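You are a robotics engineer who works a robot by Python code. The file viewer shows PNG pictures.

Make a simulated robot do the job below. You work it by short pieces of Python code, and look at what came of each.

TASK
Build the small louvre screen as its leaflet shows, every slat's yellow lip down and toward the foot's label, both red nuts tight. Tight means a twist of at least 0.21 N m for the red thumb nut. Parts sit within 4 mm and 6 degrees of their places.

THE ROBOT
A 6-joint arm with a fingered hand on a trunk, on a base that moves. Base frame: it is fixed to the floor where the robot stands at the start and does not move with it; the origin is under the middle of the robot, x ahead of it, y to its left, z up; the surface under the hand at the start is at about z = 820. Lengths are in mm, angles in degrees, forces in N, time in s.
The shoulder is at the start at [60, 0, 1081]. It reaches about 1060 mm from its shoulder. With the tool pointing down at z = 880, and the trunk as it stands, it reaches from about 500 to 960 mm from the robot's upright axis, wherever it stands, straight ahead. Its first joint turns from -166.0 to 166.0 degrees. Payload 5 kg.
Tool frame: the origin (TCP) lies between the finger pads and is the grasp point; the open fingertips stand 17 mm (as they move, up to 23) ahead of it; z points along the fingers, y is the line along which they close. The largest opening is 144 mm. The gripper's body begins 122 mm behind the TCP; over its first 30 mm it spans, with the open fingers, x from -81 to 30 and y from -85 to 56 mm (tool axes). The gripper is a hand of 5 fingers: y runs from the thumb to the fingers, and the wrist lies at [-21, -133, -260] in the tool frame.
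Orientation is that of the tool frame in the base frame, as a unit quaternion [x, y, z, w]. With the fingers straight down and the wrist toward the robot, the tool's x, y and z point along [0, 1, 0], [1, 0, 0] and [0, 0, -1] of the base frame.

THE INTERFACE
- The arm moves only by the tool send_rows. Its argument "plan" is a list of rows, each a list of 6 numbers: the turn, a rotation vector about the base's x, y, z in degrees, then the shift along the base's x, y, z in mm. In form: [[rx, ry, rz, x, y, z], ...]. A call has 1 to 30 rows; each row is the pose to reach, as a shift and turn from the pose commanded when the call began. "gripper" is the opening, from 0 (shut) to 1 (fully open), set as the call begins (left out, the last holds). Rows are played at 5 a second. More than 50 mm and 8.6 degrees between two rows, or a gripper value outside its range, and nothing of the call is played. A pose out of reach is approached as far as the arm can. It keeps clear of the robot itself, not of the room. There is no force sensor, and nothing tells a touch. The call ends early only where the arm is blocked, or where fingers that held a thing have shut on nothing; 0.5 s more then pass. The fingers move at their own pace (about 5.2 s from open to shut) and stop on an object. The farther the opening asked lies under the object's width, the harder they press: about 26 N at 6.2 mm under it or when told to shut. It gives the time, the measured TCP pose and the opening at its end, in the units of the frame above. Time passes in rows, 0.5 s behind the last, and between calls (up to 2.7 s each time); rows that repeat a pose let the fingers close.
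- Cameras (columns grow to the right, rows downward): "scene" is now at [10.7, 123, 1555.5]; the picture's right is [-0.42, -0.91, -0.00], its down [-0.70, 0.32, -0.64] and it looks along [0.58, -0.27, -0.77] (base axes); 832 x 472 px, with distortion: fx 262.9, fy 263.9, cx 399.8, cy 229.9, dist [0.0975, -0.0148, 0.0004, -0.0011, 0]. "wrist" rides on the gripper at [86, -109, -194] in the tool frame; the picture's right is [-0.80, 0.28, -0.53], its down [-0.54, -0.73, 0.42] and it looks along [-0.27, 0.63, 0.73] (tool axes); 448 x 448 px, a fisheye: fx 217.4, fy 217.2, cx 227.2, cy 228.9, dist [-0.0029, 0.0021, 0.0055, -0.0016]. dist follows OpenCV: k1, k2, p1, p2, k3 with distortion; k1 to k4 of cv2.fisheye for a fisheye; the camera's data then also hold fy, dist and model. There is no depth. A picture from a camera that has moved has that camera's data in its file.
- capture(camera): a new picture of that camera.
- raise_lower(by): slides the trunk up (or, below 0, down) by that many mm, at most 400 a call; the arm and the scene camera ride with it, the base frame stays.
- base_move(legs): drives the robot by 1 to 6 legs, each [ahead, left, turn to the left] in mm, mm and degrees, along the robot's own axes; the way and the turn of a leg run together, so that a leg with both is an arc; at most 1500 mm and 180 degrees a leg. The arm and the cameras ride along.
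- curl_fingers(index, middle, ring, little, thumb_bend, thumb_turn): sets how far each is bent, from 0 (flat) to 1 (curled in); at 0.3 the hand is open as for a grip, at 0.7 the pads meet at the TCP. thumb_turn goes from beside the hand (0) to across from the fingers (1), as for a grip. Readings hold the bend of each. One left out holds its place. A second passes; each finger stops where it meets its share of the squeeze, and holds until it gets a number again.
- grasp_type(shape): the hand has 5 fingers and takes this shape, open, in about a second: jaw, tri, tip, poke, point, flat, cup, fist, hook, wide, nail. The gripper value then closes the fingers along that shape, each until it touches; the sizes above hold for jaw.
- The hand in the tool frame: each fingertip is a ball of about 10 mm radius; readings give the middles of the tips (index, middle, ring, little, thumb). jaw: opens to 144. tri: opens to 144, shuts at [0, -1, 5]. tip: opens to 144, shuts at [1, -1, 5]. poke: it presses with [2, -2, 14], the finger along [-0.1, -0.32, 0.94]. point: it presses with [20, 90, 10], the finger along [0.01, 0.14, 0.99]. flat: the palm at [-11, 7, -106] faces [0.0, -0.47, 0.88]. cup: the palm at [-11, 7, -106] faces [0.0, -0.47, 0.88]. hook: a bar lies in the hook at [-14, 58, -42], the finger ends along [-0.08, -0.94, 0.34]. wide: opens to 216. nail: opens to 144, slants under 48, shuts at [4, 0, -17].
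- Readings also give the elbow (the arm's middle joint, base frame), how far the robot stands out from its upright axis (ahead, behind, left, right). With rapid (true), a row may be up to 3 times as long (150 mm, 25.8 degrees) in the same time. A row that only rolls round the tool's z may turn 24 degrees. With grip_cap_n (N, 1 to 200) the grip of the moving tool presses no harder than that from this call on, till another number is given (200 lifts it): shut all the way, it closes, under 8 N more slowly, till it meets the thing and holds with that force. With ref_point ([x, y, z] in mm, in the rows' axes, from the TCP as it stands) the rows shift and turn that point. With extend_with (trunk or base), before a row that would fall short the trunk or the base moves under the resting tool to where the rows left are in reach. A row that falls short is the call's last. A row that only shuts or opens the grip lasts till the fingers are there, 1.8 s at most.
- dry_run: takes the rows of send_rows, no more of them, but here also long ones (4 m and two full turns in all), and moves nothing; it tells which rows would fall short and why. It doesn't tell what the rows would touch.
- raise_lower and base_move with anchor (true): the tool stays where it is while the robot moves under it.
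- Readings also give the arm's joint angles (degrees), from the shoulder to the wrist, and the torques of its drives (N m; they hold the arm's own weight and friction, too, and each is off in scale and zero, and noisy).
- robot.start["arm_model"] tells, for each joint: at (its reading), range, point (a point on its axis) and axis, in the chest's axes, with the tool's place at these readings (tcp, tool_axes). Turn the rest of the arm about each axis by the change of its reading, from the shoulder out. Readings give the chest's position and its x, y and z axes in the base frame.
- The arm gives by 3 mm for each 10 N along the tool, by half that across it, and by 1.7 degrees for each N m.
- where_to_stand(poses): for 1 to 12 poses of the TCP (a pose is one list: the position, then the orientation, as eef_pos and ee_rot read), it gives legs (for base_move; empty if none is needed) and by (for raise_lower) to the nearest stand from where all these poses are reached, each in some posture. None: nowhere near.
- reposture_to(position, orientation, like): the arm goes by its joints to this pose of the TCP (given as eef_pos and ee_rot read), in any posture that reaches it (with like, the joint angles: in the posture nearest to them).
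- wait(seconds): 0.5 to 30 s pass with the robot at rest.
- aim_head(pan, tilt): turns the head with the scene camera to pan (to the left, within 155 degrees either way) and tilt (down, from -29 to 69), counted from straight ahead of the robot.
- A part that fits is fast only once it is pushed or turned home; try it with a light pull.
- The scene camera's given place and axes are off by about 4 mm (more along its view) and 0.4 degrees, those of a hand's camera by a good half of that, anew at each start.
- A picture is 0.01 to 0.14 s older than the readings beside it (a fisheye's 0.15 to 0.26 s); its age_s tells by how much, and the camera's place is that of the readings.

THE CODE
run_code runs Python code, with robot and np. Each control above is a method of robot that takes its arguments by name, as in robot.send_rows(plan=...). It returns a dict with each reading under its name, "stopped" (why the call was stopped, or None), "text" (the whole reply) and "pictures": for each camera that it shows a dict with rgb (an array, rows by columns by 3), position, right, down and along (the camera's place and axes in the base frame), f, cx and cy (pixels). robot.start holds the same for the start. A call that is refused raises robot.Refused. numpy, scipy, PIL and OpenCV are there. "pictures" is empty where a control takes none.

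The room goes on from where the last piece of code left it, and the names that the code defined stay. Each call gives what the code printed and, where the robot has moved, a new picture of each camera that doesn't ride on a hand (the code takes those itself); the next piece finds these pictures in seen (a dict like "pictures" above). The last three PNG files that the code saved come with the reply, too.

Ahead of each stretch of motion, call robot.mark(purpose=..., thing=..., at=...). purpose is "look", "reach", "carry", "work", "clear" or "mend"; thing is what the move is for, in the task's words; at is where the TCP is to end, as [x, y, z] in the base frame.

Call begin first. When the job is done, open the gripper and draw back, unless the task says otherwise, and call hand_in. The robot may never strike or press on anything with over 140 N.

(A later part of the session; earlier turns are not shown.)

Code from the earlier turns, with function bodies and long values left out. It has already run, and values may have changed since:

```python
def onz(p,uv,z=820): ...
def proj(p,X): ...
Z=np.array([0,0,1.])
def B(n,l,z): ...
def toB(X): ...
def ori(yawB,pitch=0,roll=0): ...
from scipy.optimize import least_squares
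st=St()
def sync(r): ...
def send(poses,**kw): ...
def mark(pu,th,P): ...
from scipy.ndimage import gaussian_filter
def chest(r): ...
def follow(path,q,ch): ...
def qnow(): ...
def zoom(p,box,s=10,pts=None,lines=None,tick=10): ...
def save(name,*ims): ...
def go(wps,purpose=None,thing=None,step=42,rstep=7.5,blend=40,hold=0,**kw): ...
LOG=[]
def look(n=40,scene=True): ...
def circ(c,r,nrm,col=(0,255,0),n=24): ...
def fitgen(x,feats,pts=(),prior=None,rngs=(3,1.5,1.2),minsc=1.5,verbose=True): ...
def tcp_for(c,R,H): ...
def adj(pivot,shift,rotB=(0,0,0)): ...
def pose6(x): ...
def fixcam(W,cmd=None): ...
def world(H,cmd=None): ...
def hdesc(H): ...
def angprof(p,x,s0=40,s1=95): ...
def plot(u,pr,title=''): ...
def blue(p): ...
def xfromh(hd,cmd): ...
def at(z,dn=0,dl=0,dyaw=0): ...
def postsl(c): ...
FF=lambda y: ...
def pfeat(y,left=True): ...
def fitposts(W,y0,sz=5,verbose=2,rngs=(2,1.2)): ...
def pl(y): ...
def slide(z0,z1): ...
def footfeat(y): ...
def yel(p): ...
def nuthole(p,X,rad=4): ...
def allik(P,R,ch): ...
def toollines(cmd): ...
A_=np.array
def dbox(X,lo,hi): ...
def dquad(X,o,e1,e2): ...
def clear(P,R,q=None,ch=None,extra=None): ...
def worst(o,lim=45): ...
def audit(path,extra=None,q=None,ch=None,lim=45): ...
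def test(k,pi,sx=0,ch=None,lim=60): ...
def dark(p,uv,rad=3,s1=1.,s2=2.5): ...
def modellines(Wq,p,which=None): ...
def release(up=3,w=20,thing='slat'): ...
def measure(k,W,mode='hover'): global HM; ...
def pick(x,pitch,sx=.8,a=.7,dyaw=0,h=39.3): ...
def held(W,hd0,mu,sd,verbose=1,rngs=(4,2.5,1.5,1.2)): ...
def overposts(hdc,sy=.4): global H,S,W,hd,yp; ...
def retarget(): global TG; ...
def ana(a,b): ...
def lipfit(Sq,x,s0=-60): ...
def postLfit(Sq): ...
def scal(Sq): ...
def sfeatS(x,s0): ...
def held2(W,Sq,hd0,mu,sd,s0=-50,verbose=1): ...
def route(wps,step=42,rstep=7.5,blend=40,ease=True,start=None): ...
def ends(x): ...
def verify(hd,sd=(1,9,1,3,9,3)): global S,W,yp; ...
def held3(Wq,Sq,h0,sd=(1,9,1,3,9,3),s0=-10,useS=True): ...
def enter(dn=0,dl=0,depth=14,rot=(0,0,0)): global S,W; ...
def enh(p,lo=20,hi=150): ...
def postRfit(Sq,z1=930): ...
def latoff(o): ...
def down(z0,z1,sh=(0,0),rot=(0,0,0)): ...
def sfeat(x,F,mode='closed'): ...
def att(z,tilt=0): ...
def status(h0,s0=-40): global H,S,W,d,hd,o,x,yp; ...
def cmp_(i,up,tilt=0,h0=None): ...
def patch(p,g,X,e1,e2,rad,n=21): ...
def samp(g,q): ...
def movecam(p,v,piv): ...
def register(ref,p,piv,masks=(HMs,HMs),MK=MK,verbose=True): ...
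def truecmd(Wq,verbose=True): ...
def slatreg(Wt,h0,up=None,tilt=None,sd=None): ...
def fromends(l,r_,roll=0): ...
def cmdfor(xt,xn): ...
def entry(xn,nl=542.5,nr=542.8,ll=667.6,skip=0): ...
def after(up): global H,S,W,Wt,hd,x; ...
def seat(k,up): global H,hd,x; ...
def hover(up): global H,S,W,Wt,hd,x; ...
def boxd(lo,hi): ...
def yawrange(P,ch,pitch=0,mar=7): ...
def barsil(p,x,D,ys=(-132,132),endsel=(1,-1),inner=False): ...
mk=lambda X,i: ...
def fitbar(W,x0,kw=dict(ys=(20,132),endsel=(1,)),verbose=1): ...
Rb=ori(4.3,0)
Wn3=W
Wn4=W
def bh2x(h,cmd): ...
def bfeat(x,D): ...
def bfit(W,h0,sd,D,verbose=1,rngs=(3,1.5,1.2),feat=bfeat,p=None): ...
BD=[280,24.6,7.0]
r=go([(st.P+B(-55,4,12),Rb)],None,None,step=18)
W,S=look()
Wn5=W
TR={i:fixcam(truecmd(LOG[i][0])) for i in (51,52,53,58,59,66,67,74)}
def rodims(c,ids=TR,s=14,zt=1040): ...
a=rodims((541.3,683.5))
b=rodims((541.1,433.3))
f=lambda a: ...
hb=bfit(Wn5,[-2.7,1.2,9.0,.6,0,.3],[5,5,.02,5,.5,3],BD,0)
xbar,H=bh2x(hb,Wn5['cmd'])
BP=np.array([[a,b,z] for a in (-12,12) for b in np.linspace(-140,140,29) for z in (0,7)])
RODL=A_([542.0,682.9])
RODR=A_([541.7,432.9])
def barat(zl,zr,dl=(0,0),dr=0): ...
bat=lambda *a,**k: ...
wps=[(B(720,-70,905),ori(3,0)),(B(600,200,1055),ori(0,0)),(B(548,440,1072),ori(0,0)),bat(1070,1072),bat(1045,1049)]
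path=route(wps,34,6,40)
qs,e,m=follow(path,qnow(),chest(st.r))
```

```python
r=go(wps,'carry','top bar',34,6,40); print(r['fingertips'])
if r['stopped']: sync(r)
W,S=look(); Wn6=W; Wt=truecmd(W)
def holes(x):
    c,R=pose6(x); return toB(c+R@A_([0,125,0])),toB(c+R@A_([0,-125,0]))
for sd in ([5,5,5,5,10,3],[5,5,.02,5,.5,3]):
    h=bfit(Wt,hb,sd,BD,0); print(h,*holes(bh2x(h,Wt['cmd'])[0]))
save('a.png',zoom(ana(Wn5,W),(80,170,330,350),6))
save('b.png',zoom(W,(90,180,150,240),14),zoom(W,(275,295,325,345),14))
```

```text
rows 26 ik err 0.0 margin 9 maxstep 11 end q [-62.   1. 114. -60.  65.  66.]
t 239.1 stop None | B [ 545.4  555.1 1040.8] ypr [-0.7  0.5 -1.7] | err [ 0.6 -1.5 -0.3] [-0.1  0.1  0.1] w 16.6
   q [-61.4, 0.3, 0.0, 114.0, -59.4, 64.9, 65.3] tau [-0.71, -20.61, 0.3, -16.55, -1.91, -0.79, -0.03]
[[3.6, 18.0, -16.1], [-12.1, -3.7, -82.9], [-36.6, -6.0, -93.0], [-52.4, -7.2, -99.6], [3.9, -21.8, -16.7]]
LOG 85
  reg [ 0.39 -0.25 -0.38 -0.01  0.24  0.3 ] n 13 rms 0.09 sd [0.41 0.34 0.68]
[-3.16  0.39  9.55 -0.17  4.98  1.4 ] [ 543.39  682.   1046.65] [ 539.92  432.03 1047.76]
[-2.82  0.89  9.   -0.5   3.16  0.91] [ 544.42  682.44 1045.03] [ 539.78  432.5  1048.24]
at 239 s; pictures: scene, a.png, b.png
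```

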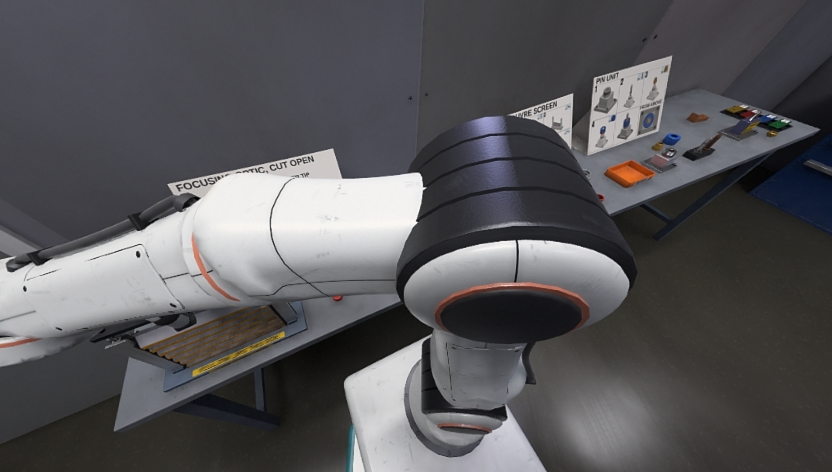

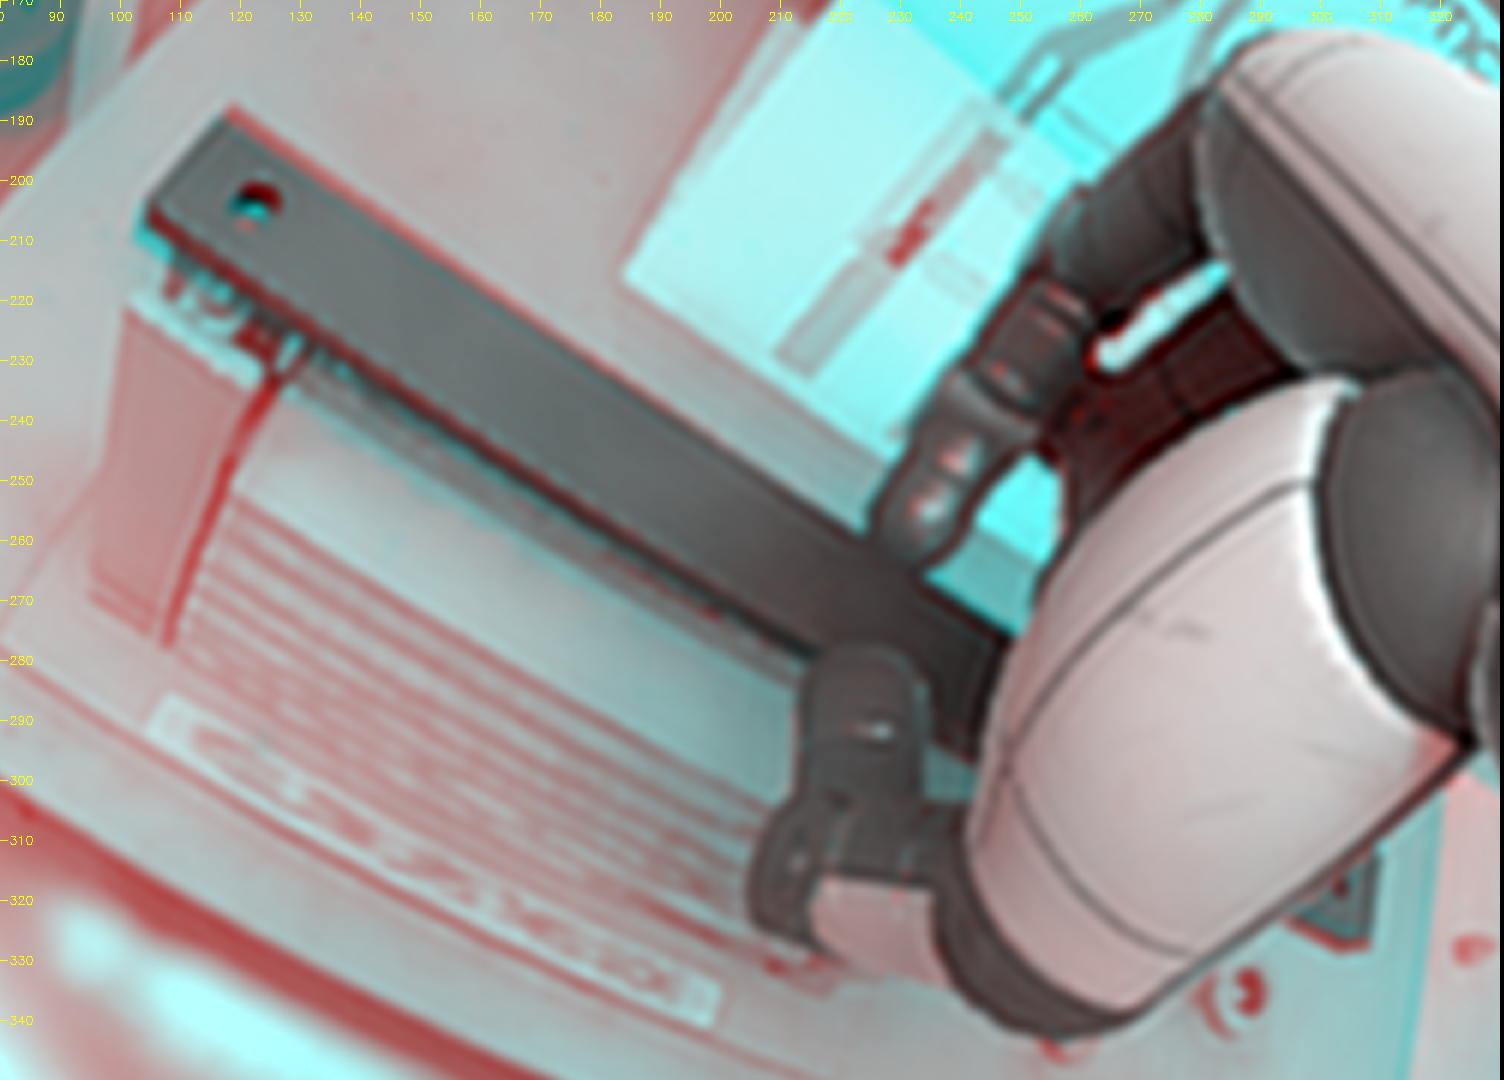

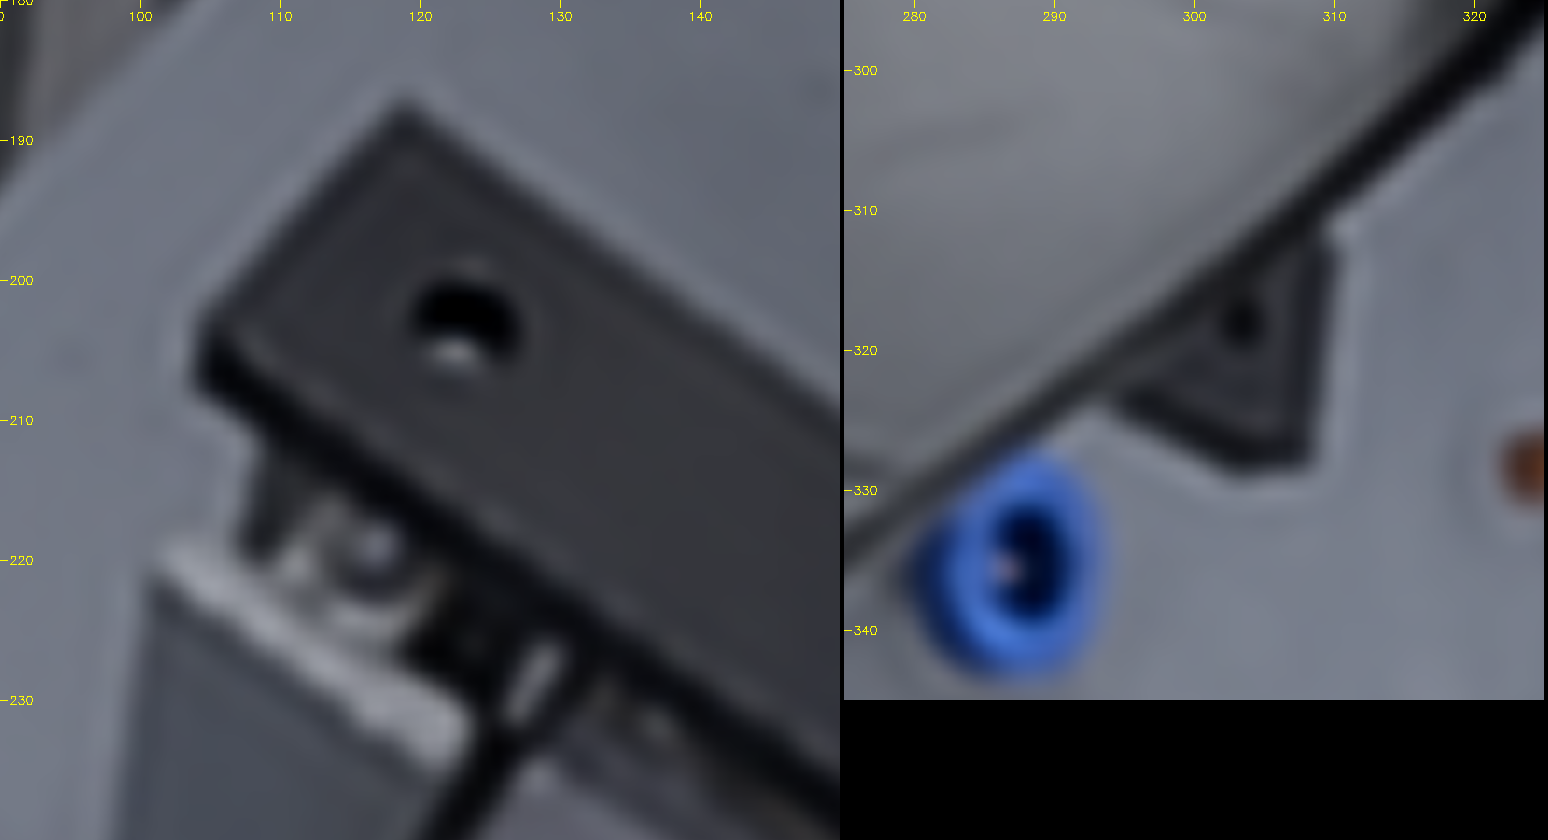

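```python
def bfeat2(x,D,front=False):
    c,R=pose6(x); f=lambda *v:c+R@A_(v,float); a,b,t=D[1]/2,D[0]/2,D[2]
    o=[(f(a,134,t),f(a,20,t),'up',8),(f(-a+4,b,t),f(a-4,b,t),'up',2),(f(4,-b,t),f(-a+4,-b,t),'up',1),(f(-a,-122,0),f(-a,-135,0),'up',1),(f(-a,134,t),f(-a,60,t),'up',4)]
    if front: o+=[(f(-a,22,0),f(-a,134,0),'up',8)]
    return o
def bfit2(W,h0,sd,D,front=False,verbose=1,hs=125,wr=1):
    h0=A_(h0,float); sd=A_(sd,float); p=fixcam(W)
    def hp(h,s): c,R=pose6(bh2x(h,W['cmd'])[0]); return c+R@A_([0,s*hs,D[2]])
    u=dark(p,proj(p,hp(h0,-1))[0],2,.7,1.6)
    h=fitgen(h0,[(p,lambda h:[(a,b,'edge' if i!=4 else k,n) for i,(a,b,k,n) in enumerate(bfeat2(bh2x(h,W['cmd'])[0],D,front))])],pts=[(p,lambda h:hp(h,-1),u,wr)],prior=lambda h:.1*(h-h0)/sd,verbose=verbose,minsc=1,rngs=(3,1.5,1.2))
    return h
for Wq in (Wn3,Wn4,Wn5):
    bfit2(Wq,[-2.8,1,9,0,0,0],[5,5,5,5,10,3],BD,True,2,wr=.3)
print('now')
h6=bfit2(Wn6,[-2.8,1,9,-.4,0,.9],[5,5,5,5,10,3],BD,False,2,wr=.5)
h6=bfit2(Wn6,[-2.8,1,8.8,-.4,1,.9],[5,5,.02,5,1,3],BD,False,2,wr=.5)
print(fitposts(Wt,[541.9,683.8,541.9,433.3,1016],.1,2))
p=fixcam(Wt); x6_=bh2x(h6,Wt['cmd'])[0]; c,R=pose6(x6_); print(*holes(x6_))
ln=circ(c+R@A_([0,125,7]),4.2,R[:,2])+circ(B(*RODL,1018),3,Z,(255,0,255))+circ(B(*RODL,1040),3,Z,(255,0,255))+circ(c+R@A_([0,125,0]),4.2,R[:,2],(0,200,255))
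save('b.png',zoom(p,(95,182,140,238),18,lines=ln),zoom(S,(90,315,150,365),16))
```

```text
fit [-3.03  1.21 10.58  0.14  0.79  0.08] 
 sd [0.28 0.37 0.46 0.19 0.65 0.32]
[[0.0, -0.0, 0.0, -0.1, -0.0, 0.0, 0.0, 0.0], [-0.1, 0.1], [0.1], [-0.0], [0.0, 0.0, 0.0, -0.0], [-0.0, 0.0, 0.0, 0.0, 0.0, -0.0, -0.0, -0.0], [-0.2, -0.4], [-0.0, 0.0, 0.0, 0.0, 0.0, 0.0]]
fit [-3.08  0.72  9.53  1.03  2.28  0.92] 
 sd [0.29 0.36 0.48 0.21 0.65 0.33]
[[0.1, -0.0, -0.0, -0.0, -0.0, 0.0, -0.0, -0.1], [0.1, -0.1], [-0.0], [0.0], [0.0, -0.1, -0.0, 0.0], [-0.1, 0.0, -0.1, 0.0, -0.1, -0.0, 0.0, 0.0], [0.1, 0.2], [-0.0, -0.0, 0.0, 0.0, 0.0, 0.0]]
fit [-3.12  0.6   9.54  1.06  2.52  1.2 ] 
 sd [0.3  0.36 0.49 0.21 0.66 0.33]
[[0.1, 0.0, 0.0, -0.0, -0.0, -0.0, -0.1, -0.1], [0.1, -0.0], [-0.0], [0.1], [0.0, -0.1, -0.1, -0.0], [-0.1, -0.1, -0.1, -0.0, 0.0, -0.0, -0.0, 0.0], [0.0, 0.2], [-0.0, -0.0, 0.0, 0.0, 0.0, 0.0]]
now
fit [-4.28 -0.47 10.89  0.27  3.89  2.14] 
 sd [1.08 1.14 1.63 0.77 1.55 1.09]
[[0.1, 0.0, -0.0, -0.0, -0.0, -0.1, -0.0, 0.1], [0.0, -0.0], [0.1], [-0.1], [0.0, -0.1, -0.0, 0.1], [-0.0, -0.2], [-0.0, -0.0, 0.0, 0.0, 0.0, 0.0]]
fit [-2.89  1.07  8.8  -0.69  1.81  0.71] 
 sd [0.1  0.19 0.03 0.12 0.41 0.16]
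[[0.1, -0.0, -0.1, -0.0, 0.0, -0.0, 0.0, 0.1], [0.0, -0.1], [0.1], [-0.1], [0.0, -0.1, -0.0, 0.0], [-0.1, -0.2], [-0.0, 0.0, 0.0, -0.0, 0.1, -0.0]]
fit [ 541.75  683.66  543.02  432.31 1015.97] 
 sd [0.14 0.15 0.25 0.72 0.15]
[[-0.1, -0.1, 0.2], [-0.0, -0.1, 0.1], [-0.1, 0.4], [0.1], [-0.1, -0.0]]
[ 541.75  683.66  543.02  432.31 1015.97]
[ 544.78  682.58 1044.38] [ 539.43  432.67 1048.48]
at 239 s; pictures: b.png
```

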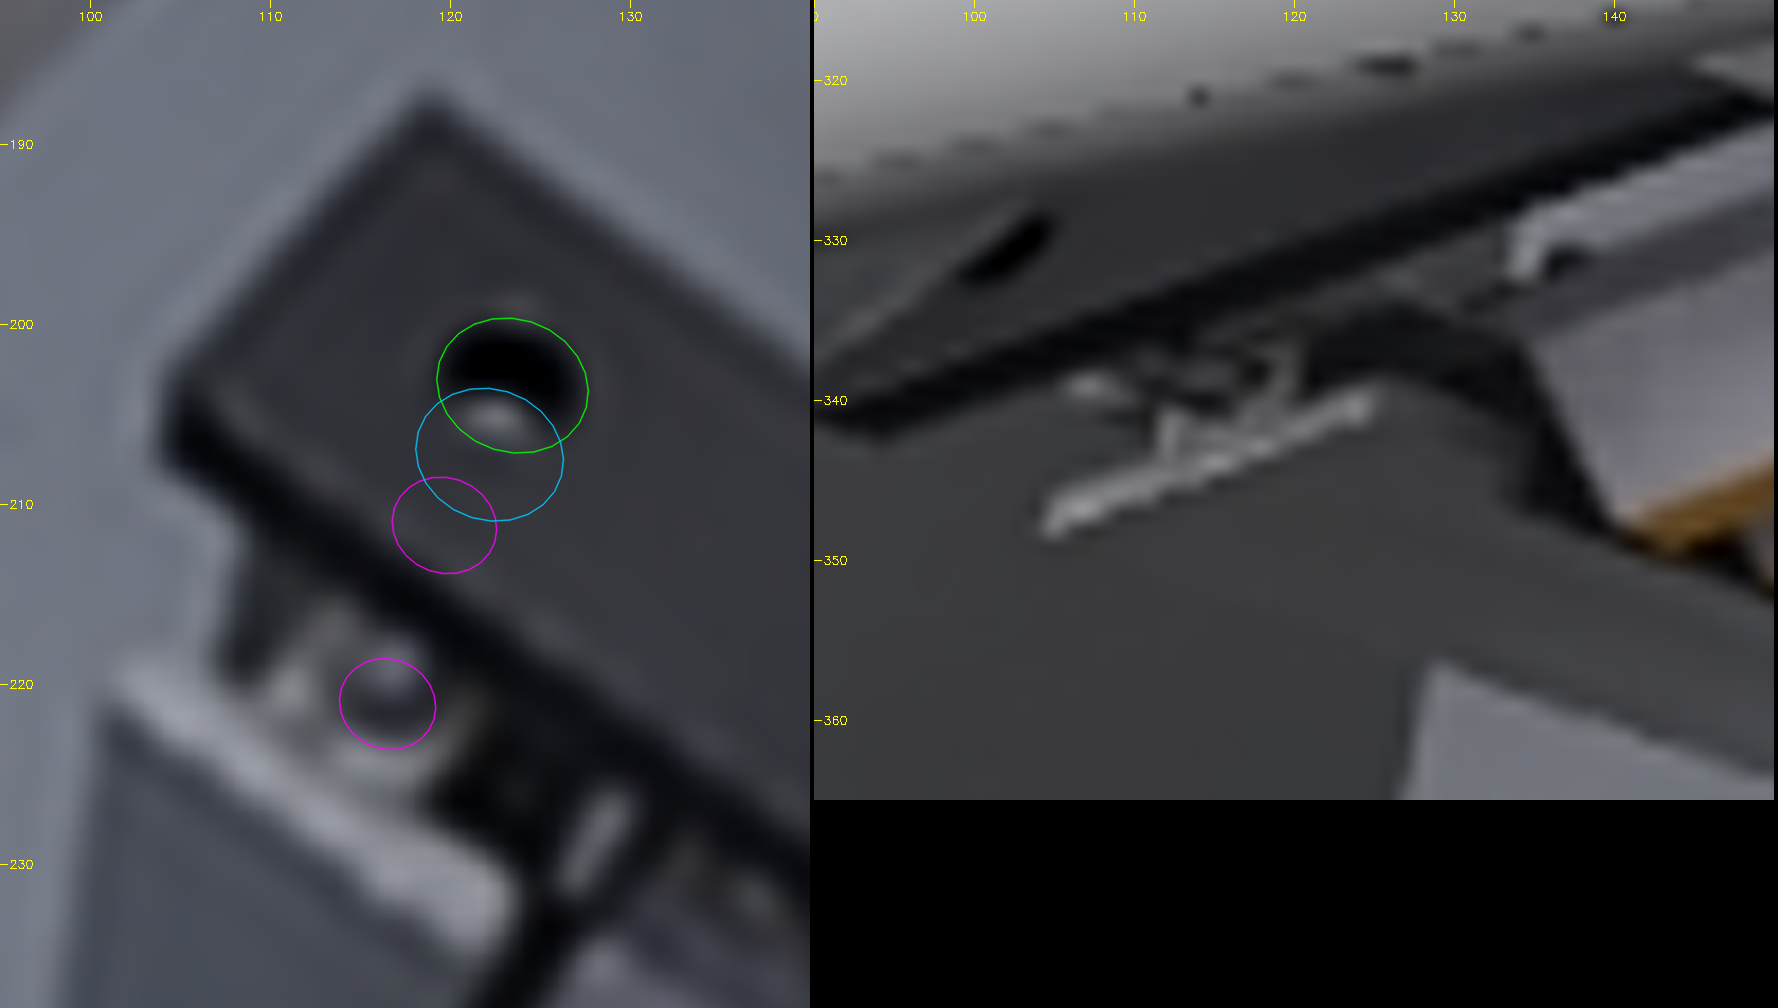

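```python
S75=LOG[75][1]
def shift2(A,Bq,box,s0=(0,0)):
    g0=gaussian_filter(A['rgbf'].mean(2),.5); g1=gaussian_filter(Bq['rgbf'].mean(2),.5)
    q=np.stack(np.meshgrid(np.arange(box[0],box[2],.5),np.arange(box[1],box[3],.5)),-1).reshape(-1,2)
    a=samp(g0,q); a=(a-a.mean())/a.std()
    def f(s): b=samp(g1,q+s); return (b-b.mean())/b.std()-a
    rr=least_squares(f,np.array(s0,float)+.01); return rr.x,(rr.fun**2).mean()
sh,e_=shift2(S75,S,(100,344,114,354)); print(sh,e_,shift2(S75,S,(186,366,204,382)))
J=np.array([proj(S,B(*(A_([542,686,1045])+d)))[0]-proj(S,B(542,686,1045))[0] for d in np.eye(3)]).T; print(J)
g=S['rgbf'].mean(2); ys,xs=np.mgrid[327:335,97:108]; w_=np.clip(np.median(g[327:335,97:108])-8-g[327:335,97:108],0,None); uh=A_([(w_*xs).sum(),(w_*ys).sum()])/w_.sum(); print(uh)
uw=proj(p,c+R@A_([0,125,7]))[0]
# scene offset from the post's corner (z 1017.5)
for zt in (1050,1051.5,1053,1054.5):
    X_=toB(onz(p,uw,zt))[0]; print(zt,X_,'-> rod top would be at',uh-sh-J@(X_-A_([*RODL,1040])),'rod base',uh-sh-J@(X_-A_([*RODL,1018])))
q=dict(S75); q['rgb']=S75['rgb']
save('a.png',zoom(enh(S75,30,160),(97,328,130,353),36,tick=2))
```

```text
[ 0.88 -1.06] 0.019367661 (array([ 0.62, -0.72]), np.float32(0.014542609))
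[[ 0.13 -0.76 -0.49]
 [-0.52  0.27 -0.19]]
[102.3  330.82]
1050 [ 545.8   682.96 1050.  ] -> rod top would be at [105.85 335.77] rod base [116.64 339.98]
1051.5 [ 544.89  682.67 1051.5 ] -> rod top would be at [106.49 335.65] rod base [117.28 339.86]
1053 [ 543.98  682.39 1053.  ] -> rod top would be at [107.14 335.54] rod base [117.92 339.75]
1054.5 [ 543.07  682.1  1054.5 ] -> rod top would be at [107.78 335.43] rod base [118.56 339.64]
at 239 s; pictures: a.png
```

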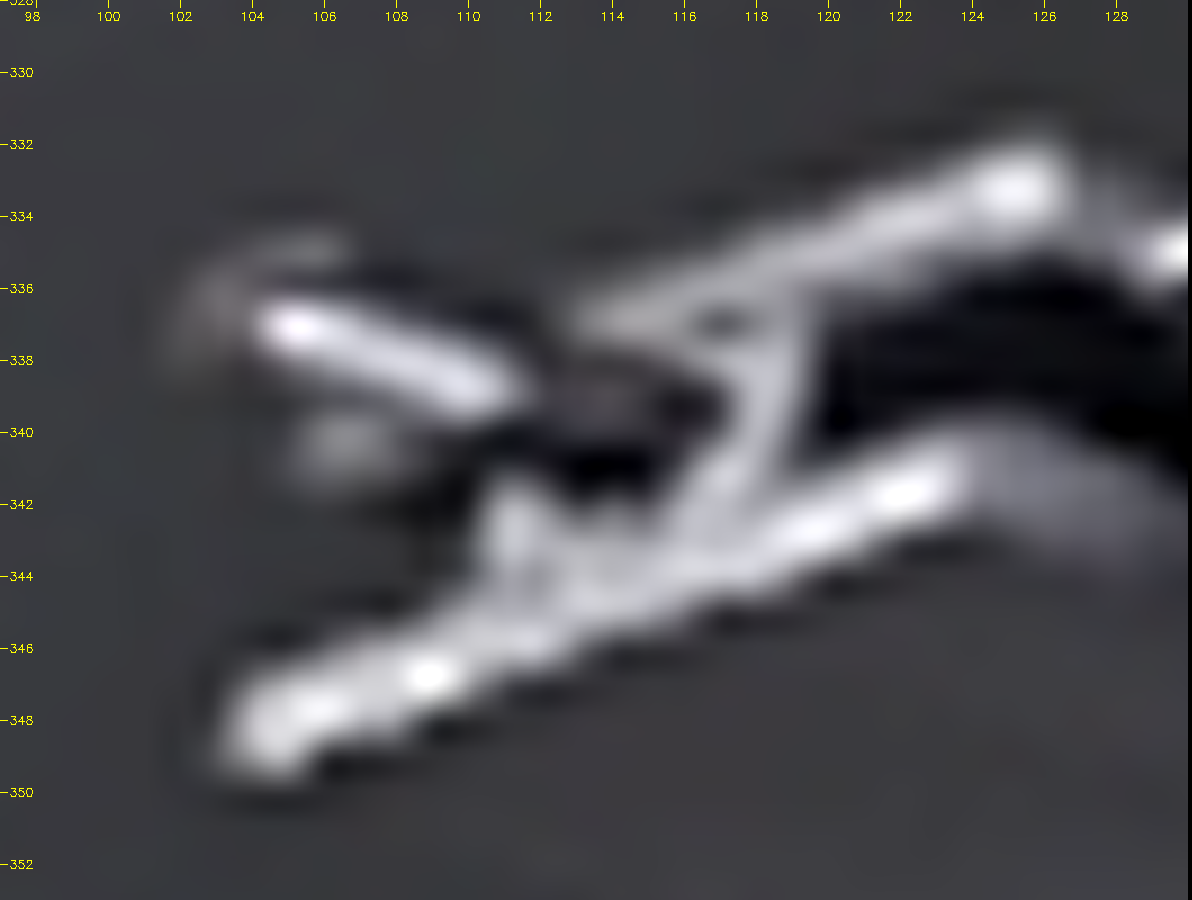

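```python
xn=bh2x(h6,Wt['cmd'])[0]; ZT=1040.3
def ray(g): return (-.58*g,-.19*g)
E=[barat(ZT+6.8,1050,(0,-.8),-3),barat(ZT+6.8,1050,ray(6.8),-4),barat(ZT+4.8,1049.5,ray(4.8),-4),barat(ZT+3,1049,ray(3),-4),barat(ZT+1.2,1048.5,ray(1.2),-4),barat(ZT-.6,1048,ray(-.6),-4),barat(ZT-2.5,1048,(-.8,-.3),-4),barat(ZT-2.6,1048,(-.8,-.3),-4)]
for e in E: e[4]=xn[4]*.5
path=[cmdfor(e,xn) for e in E]; mark('carry','top bar',path[-1][0]); r=send(path); print(r['fingertips'])
def barlook(h0,up=8.8):
    global W,S,Wt,hb,xn
    Wp=W; W,S=look(); Wt=truecmd(W)
    hb=bfit2(W,[h0[0],h0[1],up,h0[3],h0[4],h0[5]],[5,5,.02,5,1,3],BD,False,2,wr=.5)
    xn=bh2x(hb,Wt['cmd'])[0]; print('holes',*holes(xn),'change',hb-h0)
    p=fixcam(Wt); c,R=pose6(xn)
    save('a.png',zoom(ana(Wp,W),(80,170,330,350),5))
    save('b.png',zoom(enh(p,10,170),(98,182,140,238),14),zoom(enh(p,10,170),(280,300,320,340),14),zoom(enh(S,10,170),(90,320,135,360),14))
barlook(h6)
```

```text
t 240.9 stop None | B [ 542.3  555.4 1037.3] ypr [-0.3  1.6 -3.1] | err [ 0.2 -1.1 -0.2] [-0.  -0.3 -0. ] w 16.6
   q [-62.6, 1.0, 0.0, 114.1, -61.7, 66.2, 66.2] tau [-0.39, -20.37, 0.23, -15.51, -2.14, -0.37, -0.02]
[[3.6, 18.0, -16.1], [-12.1, -3.7, -82.9], [-36.6, -6.0, -93.0], [-52.4, -7.2, -99.6], [3.9, -21.8, -16.7]]
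LOG 86
  reg [ 1.55 -0.93 -0.06  0.2   0.25  0.14] n 13 rms 0.13 sd [0.39 0.29 0.66]
fit [-2.8   1.47  8.8  -0.77  2.1   2.25] 
 sd [0.09 0.17 0.03 0.12 0.4  0.15]
[[0.0, -0.1, -0.1, -0.0, -0.0, 0.1, 0.0, 0.1], [0.0, -0.0], [0.0], [0.0], [0.0, -0.1, -0.0, 0.0], [-0.1, 0.6], [0.0, 0.0, 0.0, -0.0, 0.0, 0.1]]
holes [ 542.93  682.37 1041.85] [ 538.44  432.43 1044.44] change [ 0.09  0.41 -0.   -0.08  0.29  1.54]
at 241 s; pictures: scene, a.png, b.png
```

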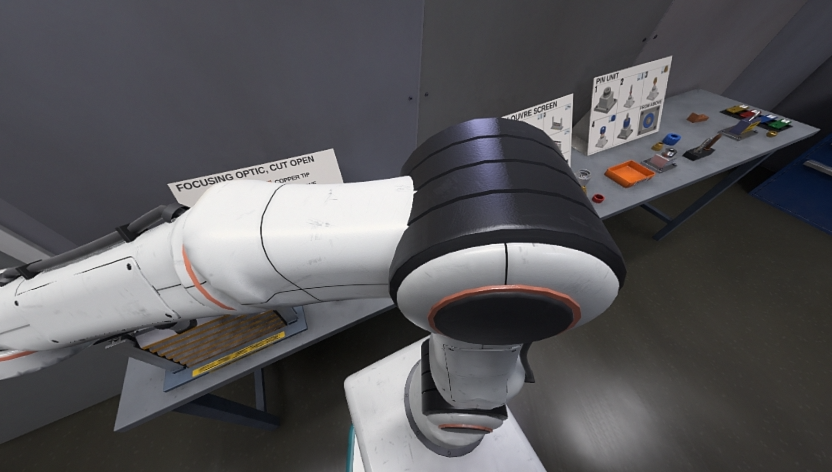

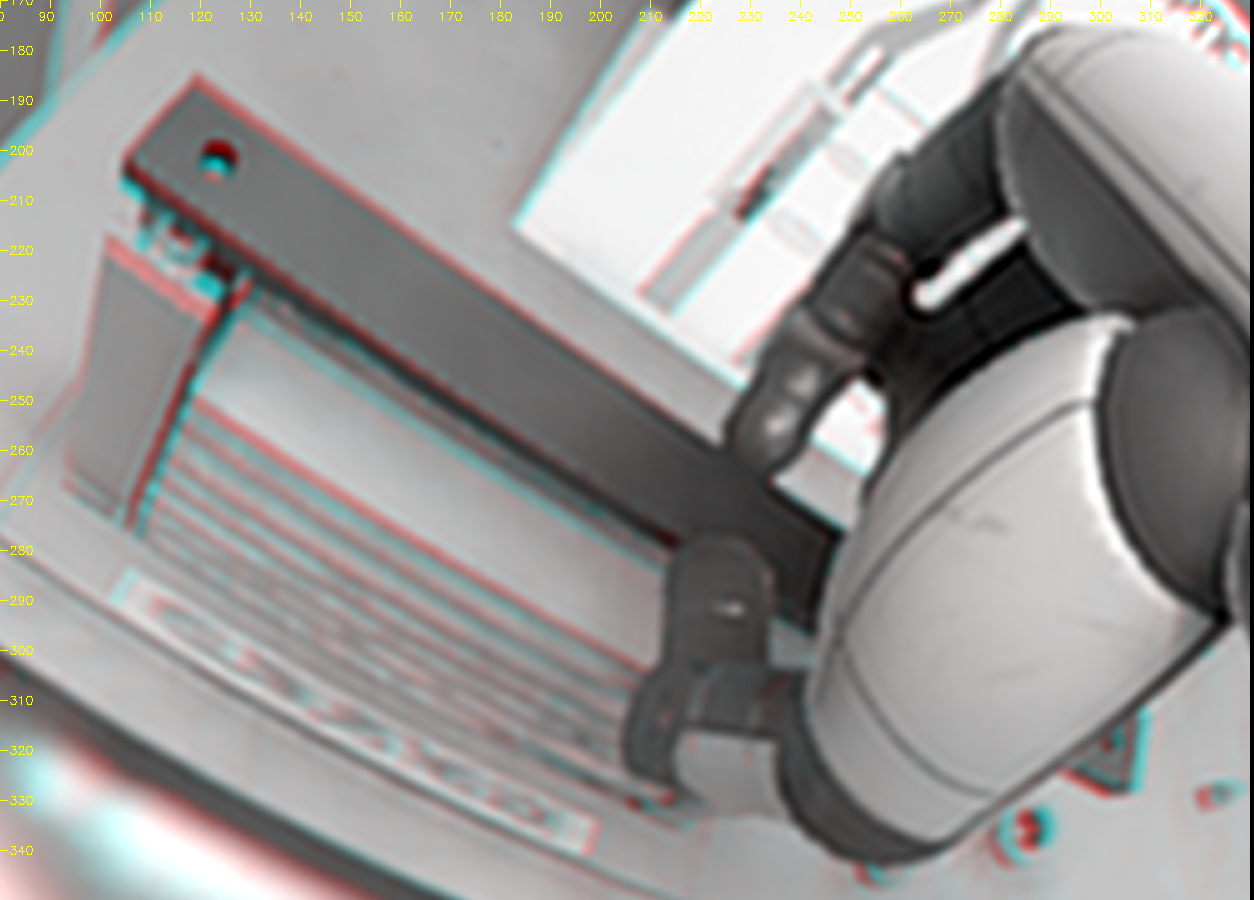

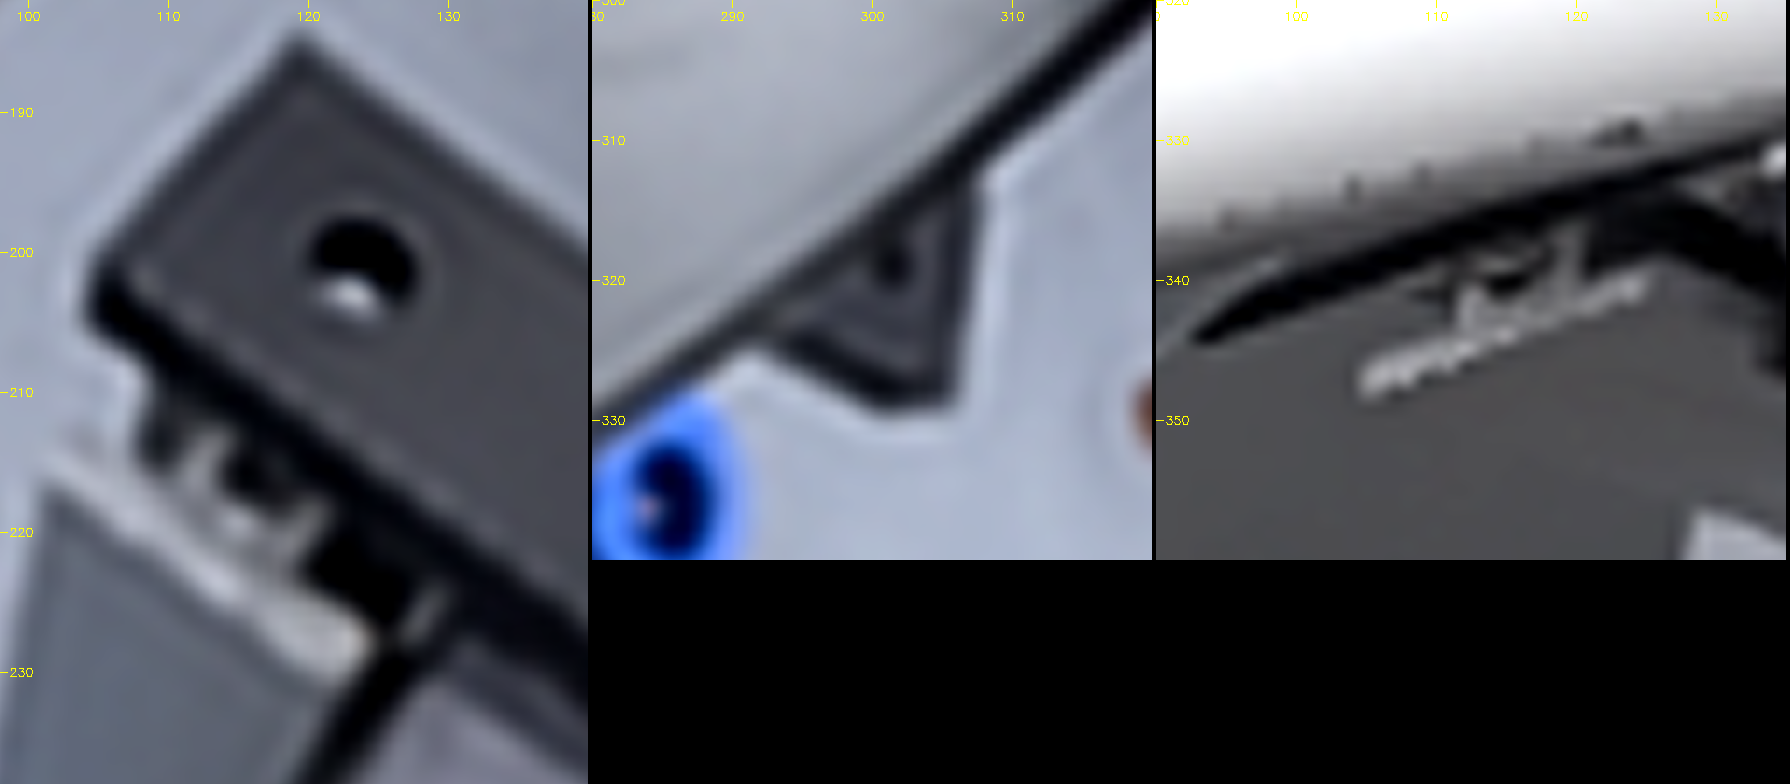

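```python
piv=B(*xn[:3])
path=[adj(piv,B(0,.1,0),A_([0,0,.5])),adj(piv,B(-.1,.2,0),A_([-.1,0,.9])),adj(piv,B(-.2,.2,-.3),A_([-.3,0,1.1])),adj(piv,B(-.2,.2,-.35),A_([-.3,0,1.1]))]
r=send(path); barlook(hb)
```

```text
t 241.8 stop None | B [ 541.8  555.2 1037.1] ypr [ 0.9  1.7 -3.4] | err [-0.1 -1.5 -0.1] [-0.  -0.4  0.1] w 16.1
   q [-62.6, 0.8, 0.0, 114.3, -61.5, 65.5, 65.3] tau [-0.24, -20.28, 0.46, -16.31, -1.92, -0.71, -0.06]
LOG 87
  reg [ 1.01 -1.95  0.5   0.1  -0.17 -0.11] n 14 rms 0.16 sd [0.38 0.35 0.64]
fit [-3.05  1.78  8.8  -1.82  1.73  2.75] 
 sd [0.11 0.17 0.03 0.13 0.4  0.16]
[[0.0, -0.0, -0.1, -0.1, -0.0, -0.0, 0.0, 0.1], [0.0, -0.0], [0.1], [-0.1], [0.1, -0.1, -0.1, 0.1], [-0.1, -0.4], [-0.0, 0.0, 0.0, -0.0, -0.0, 0.0]]
holes [ 542.31  681.86 1042.31] [ 537.01  431.93 1044.3 ] change [-0.25  0.3   0.   -1.04 -0.37  0.5 ]
at 242 s; pictures: scene, a.png, b.png
```

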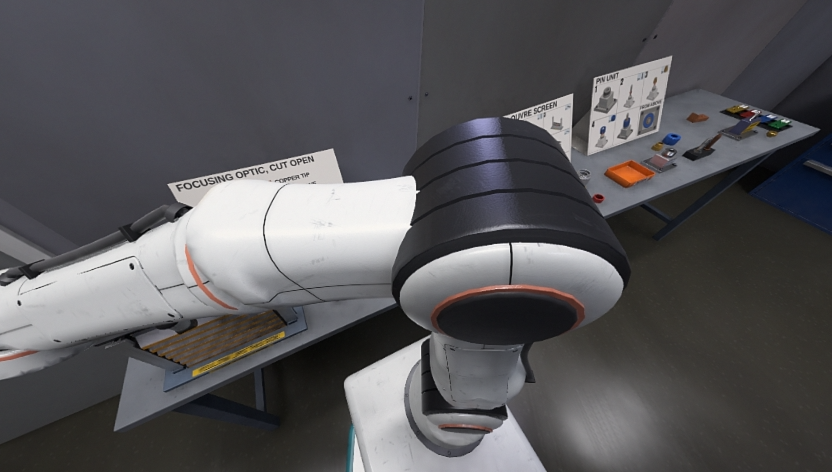

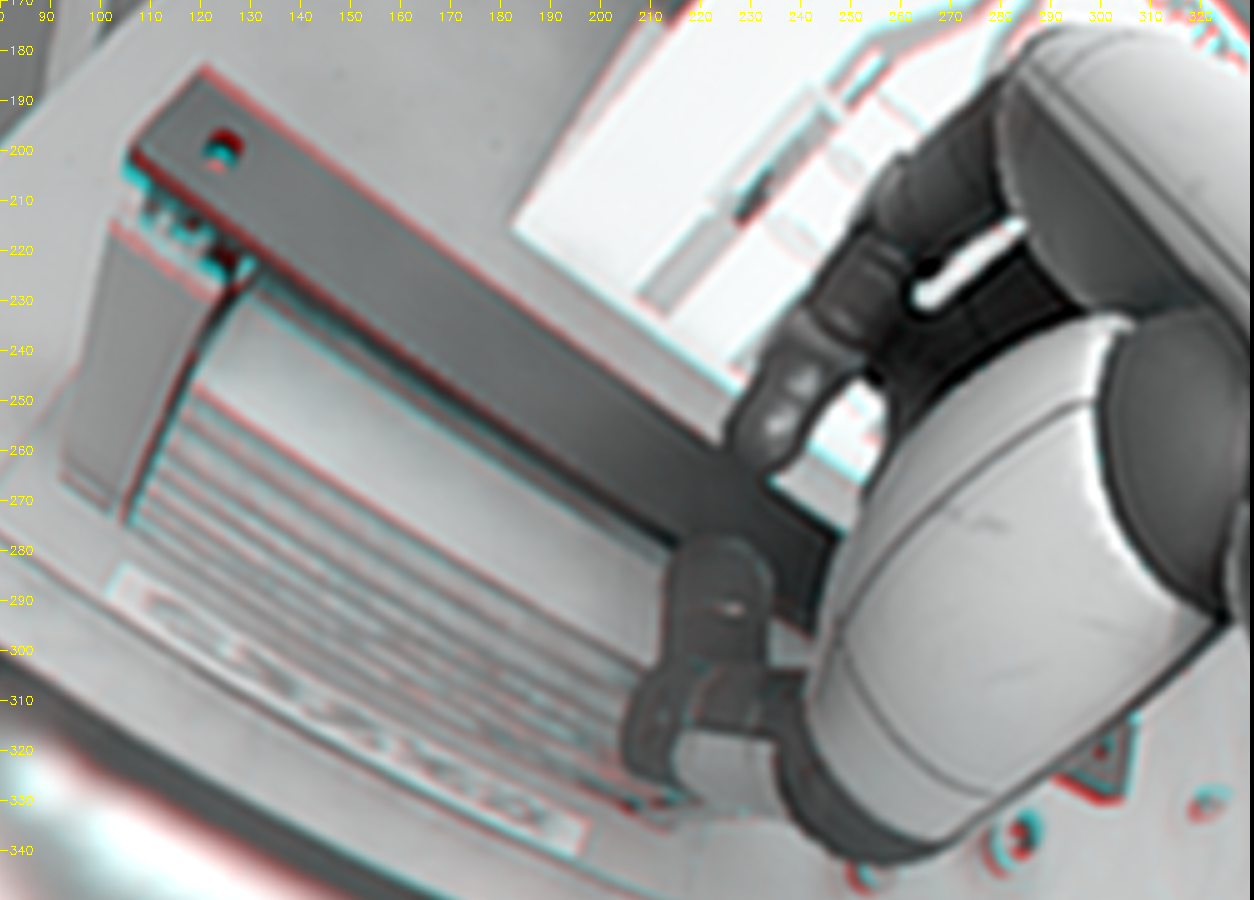

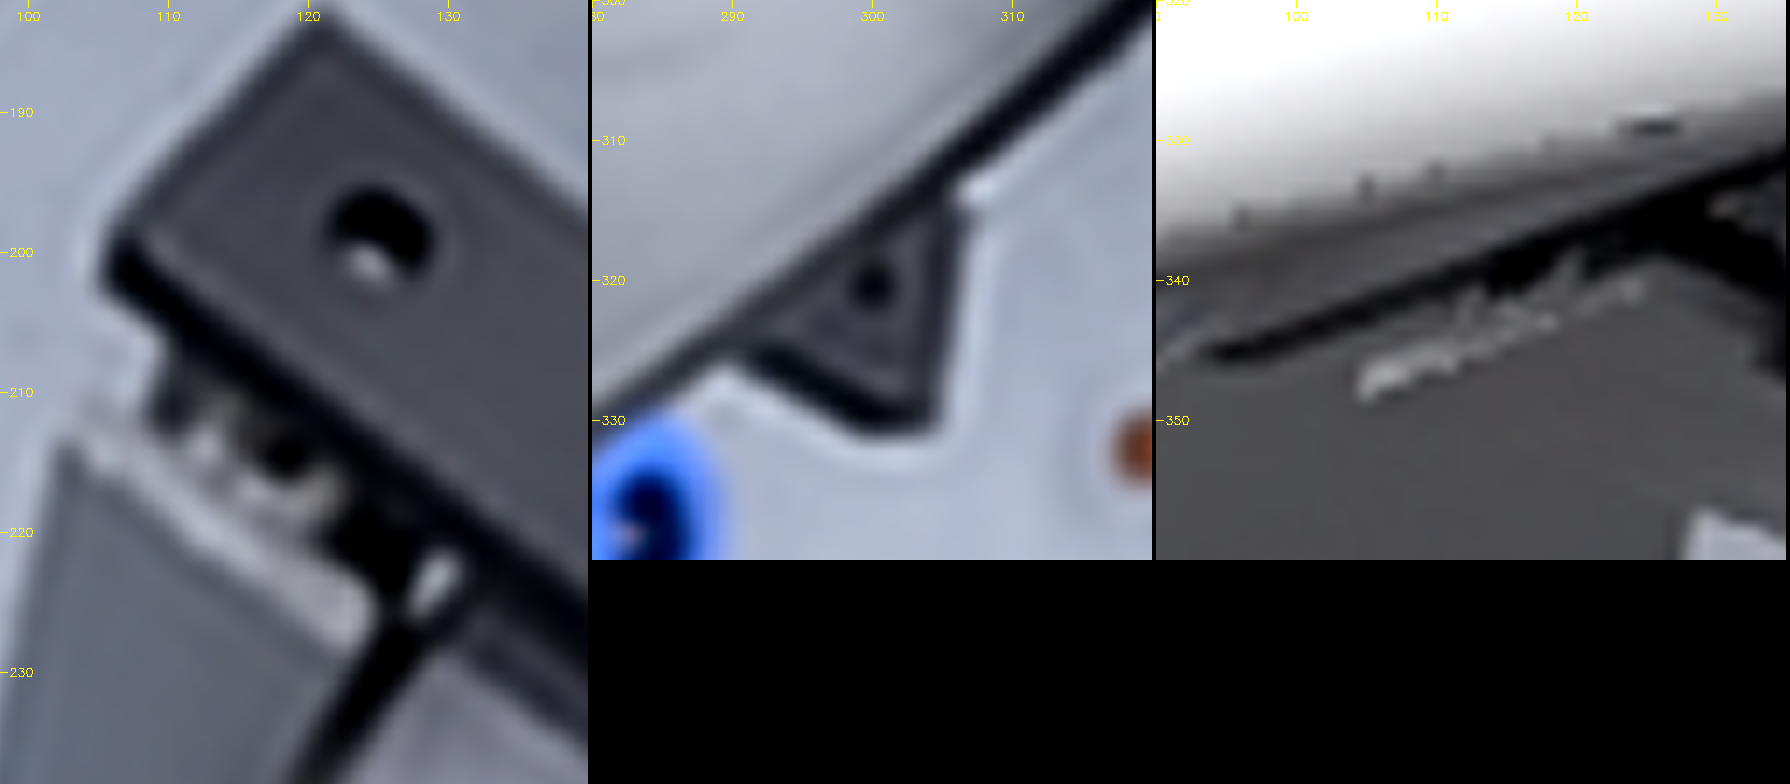

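```python
piv=B(*xn[:3])
path=[adj(piv,B(0,.3,1.2),A_([.1,0,0])),adj(piv,B(0,.6,2.2),A_([.2,0,0])),adj(piv,B(0,.6,2.25),A_([.2,0,0]))]
r=send(path); barlook(hb)
def localL(Wt):
    y=fitgen([541.7,683.5],[(fixcam(Wt),lambda y:pfeat([y[0],y[1],541,433,1016])[:2])],verbose=0,rngs=(2,1.2)); return y
for i in (74,85,86,87,88):
    print(i,localL(truecmd(LOG[i][0],False)))
```

```text
t 242.5 stop None | B [ 541.5  555.8 1039.9] ypr [ 0.9  1.7 -3.4] | err [-0.4 -1.5  0.5] [-0.2 -0.4  0.1] w 15.8
   q [-62.6, 0.6, 0.0, 114.1, -61.4, 65.8, 64.9] tau [-0.69, -20.34, 0.41, -16.49, -1.94, -0.55, -0.02]
LOG 88
  reg [ 1.06 -2.12 -0.45 -0.17 -0.11  0.23] n 14 rms 0.17 sd [0.4  0.34 0.71]
fit [-4.75  0.24  8.8  -0.88  0.97  3.22] 
 sd [0.11 0.16 0.03 0.12 1.46 0.15]
[[0.3, 0.0, -0.0, -0.1, -0.1, -0.1, -0.0, 0.1], [0.0, -0.0], [0.1], [-0.1], [-0.0, -0.4], [-0.0, -0.0, 0.0, 0.0, -0.1, 0.0]]
holes [ 537.86  680.8  1044.44] [ 538.29  430.8  1044.86] change [-1.69 -1.53 -0.    0.93 -0.75  0.46]
74 [543.09 684.2 ]
85 [541.73 683.63]
86 [541.35 683.46]
87 [541.57 683.37]
88 [541.58 683.49]
at 243 s; pictures: scene, a.png, b.png
```

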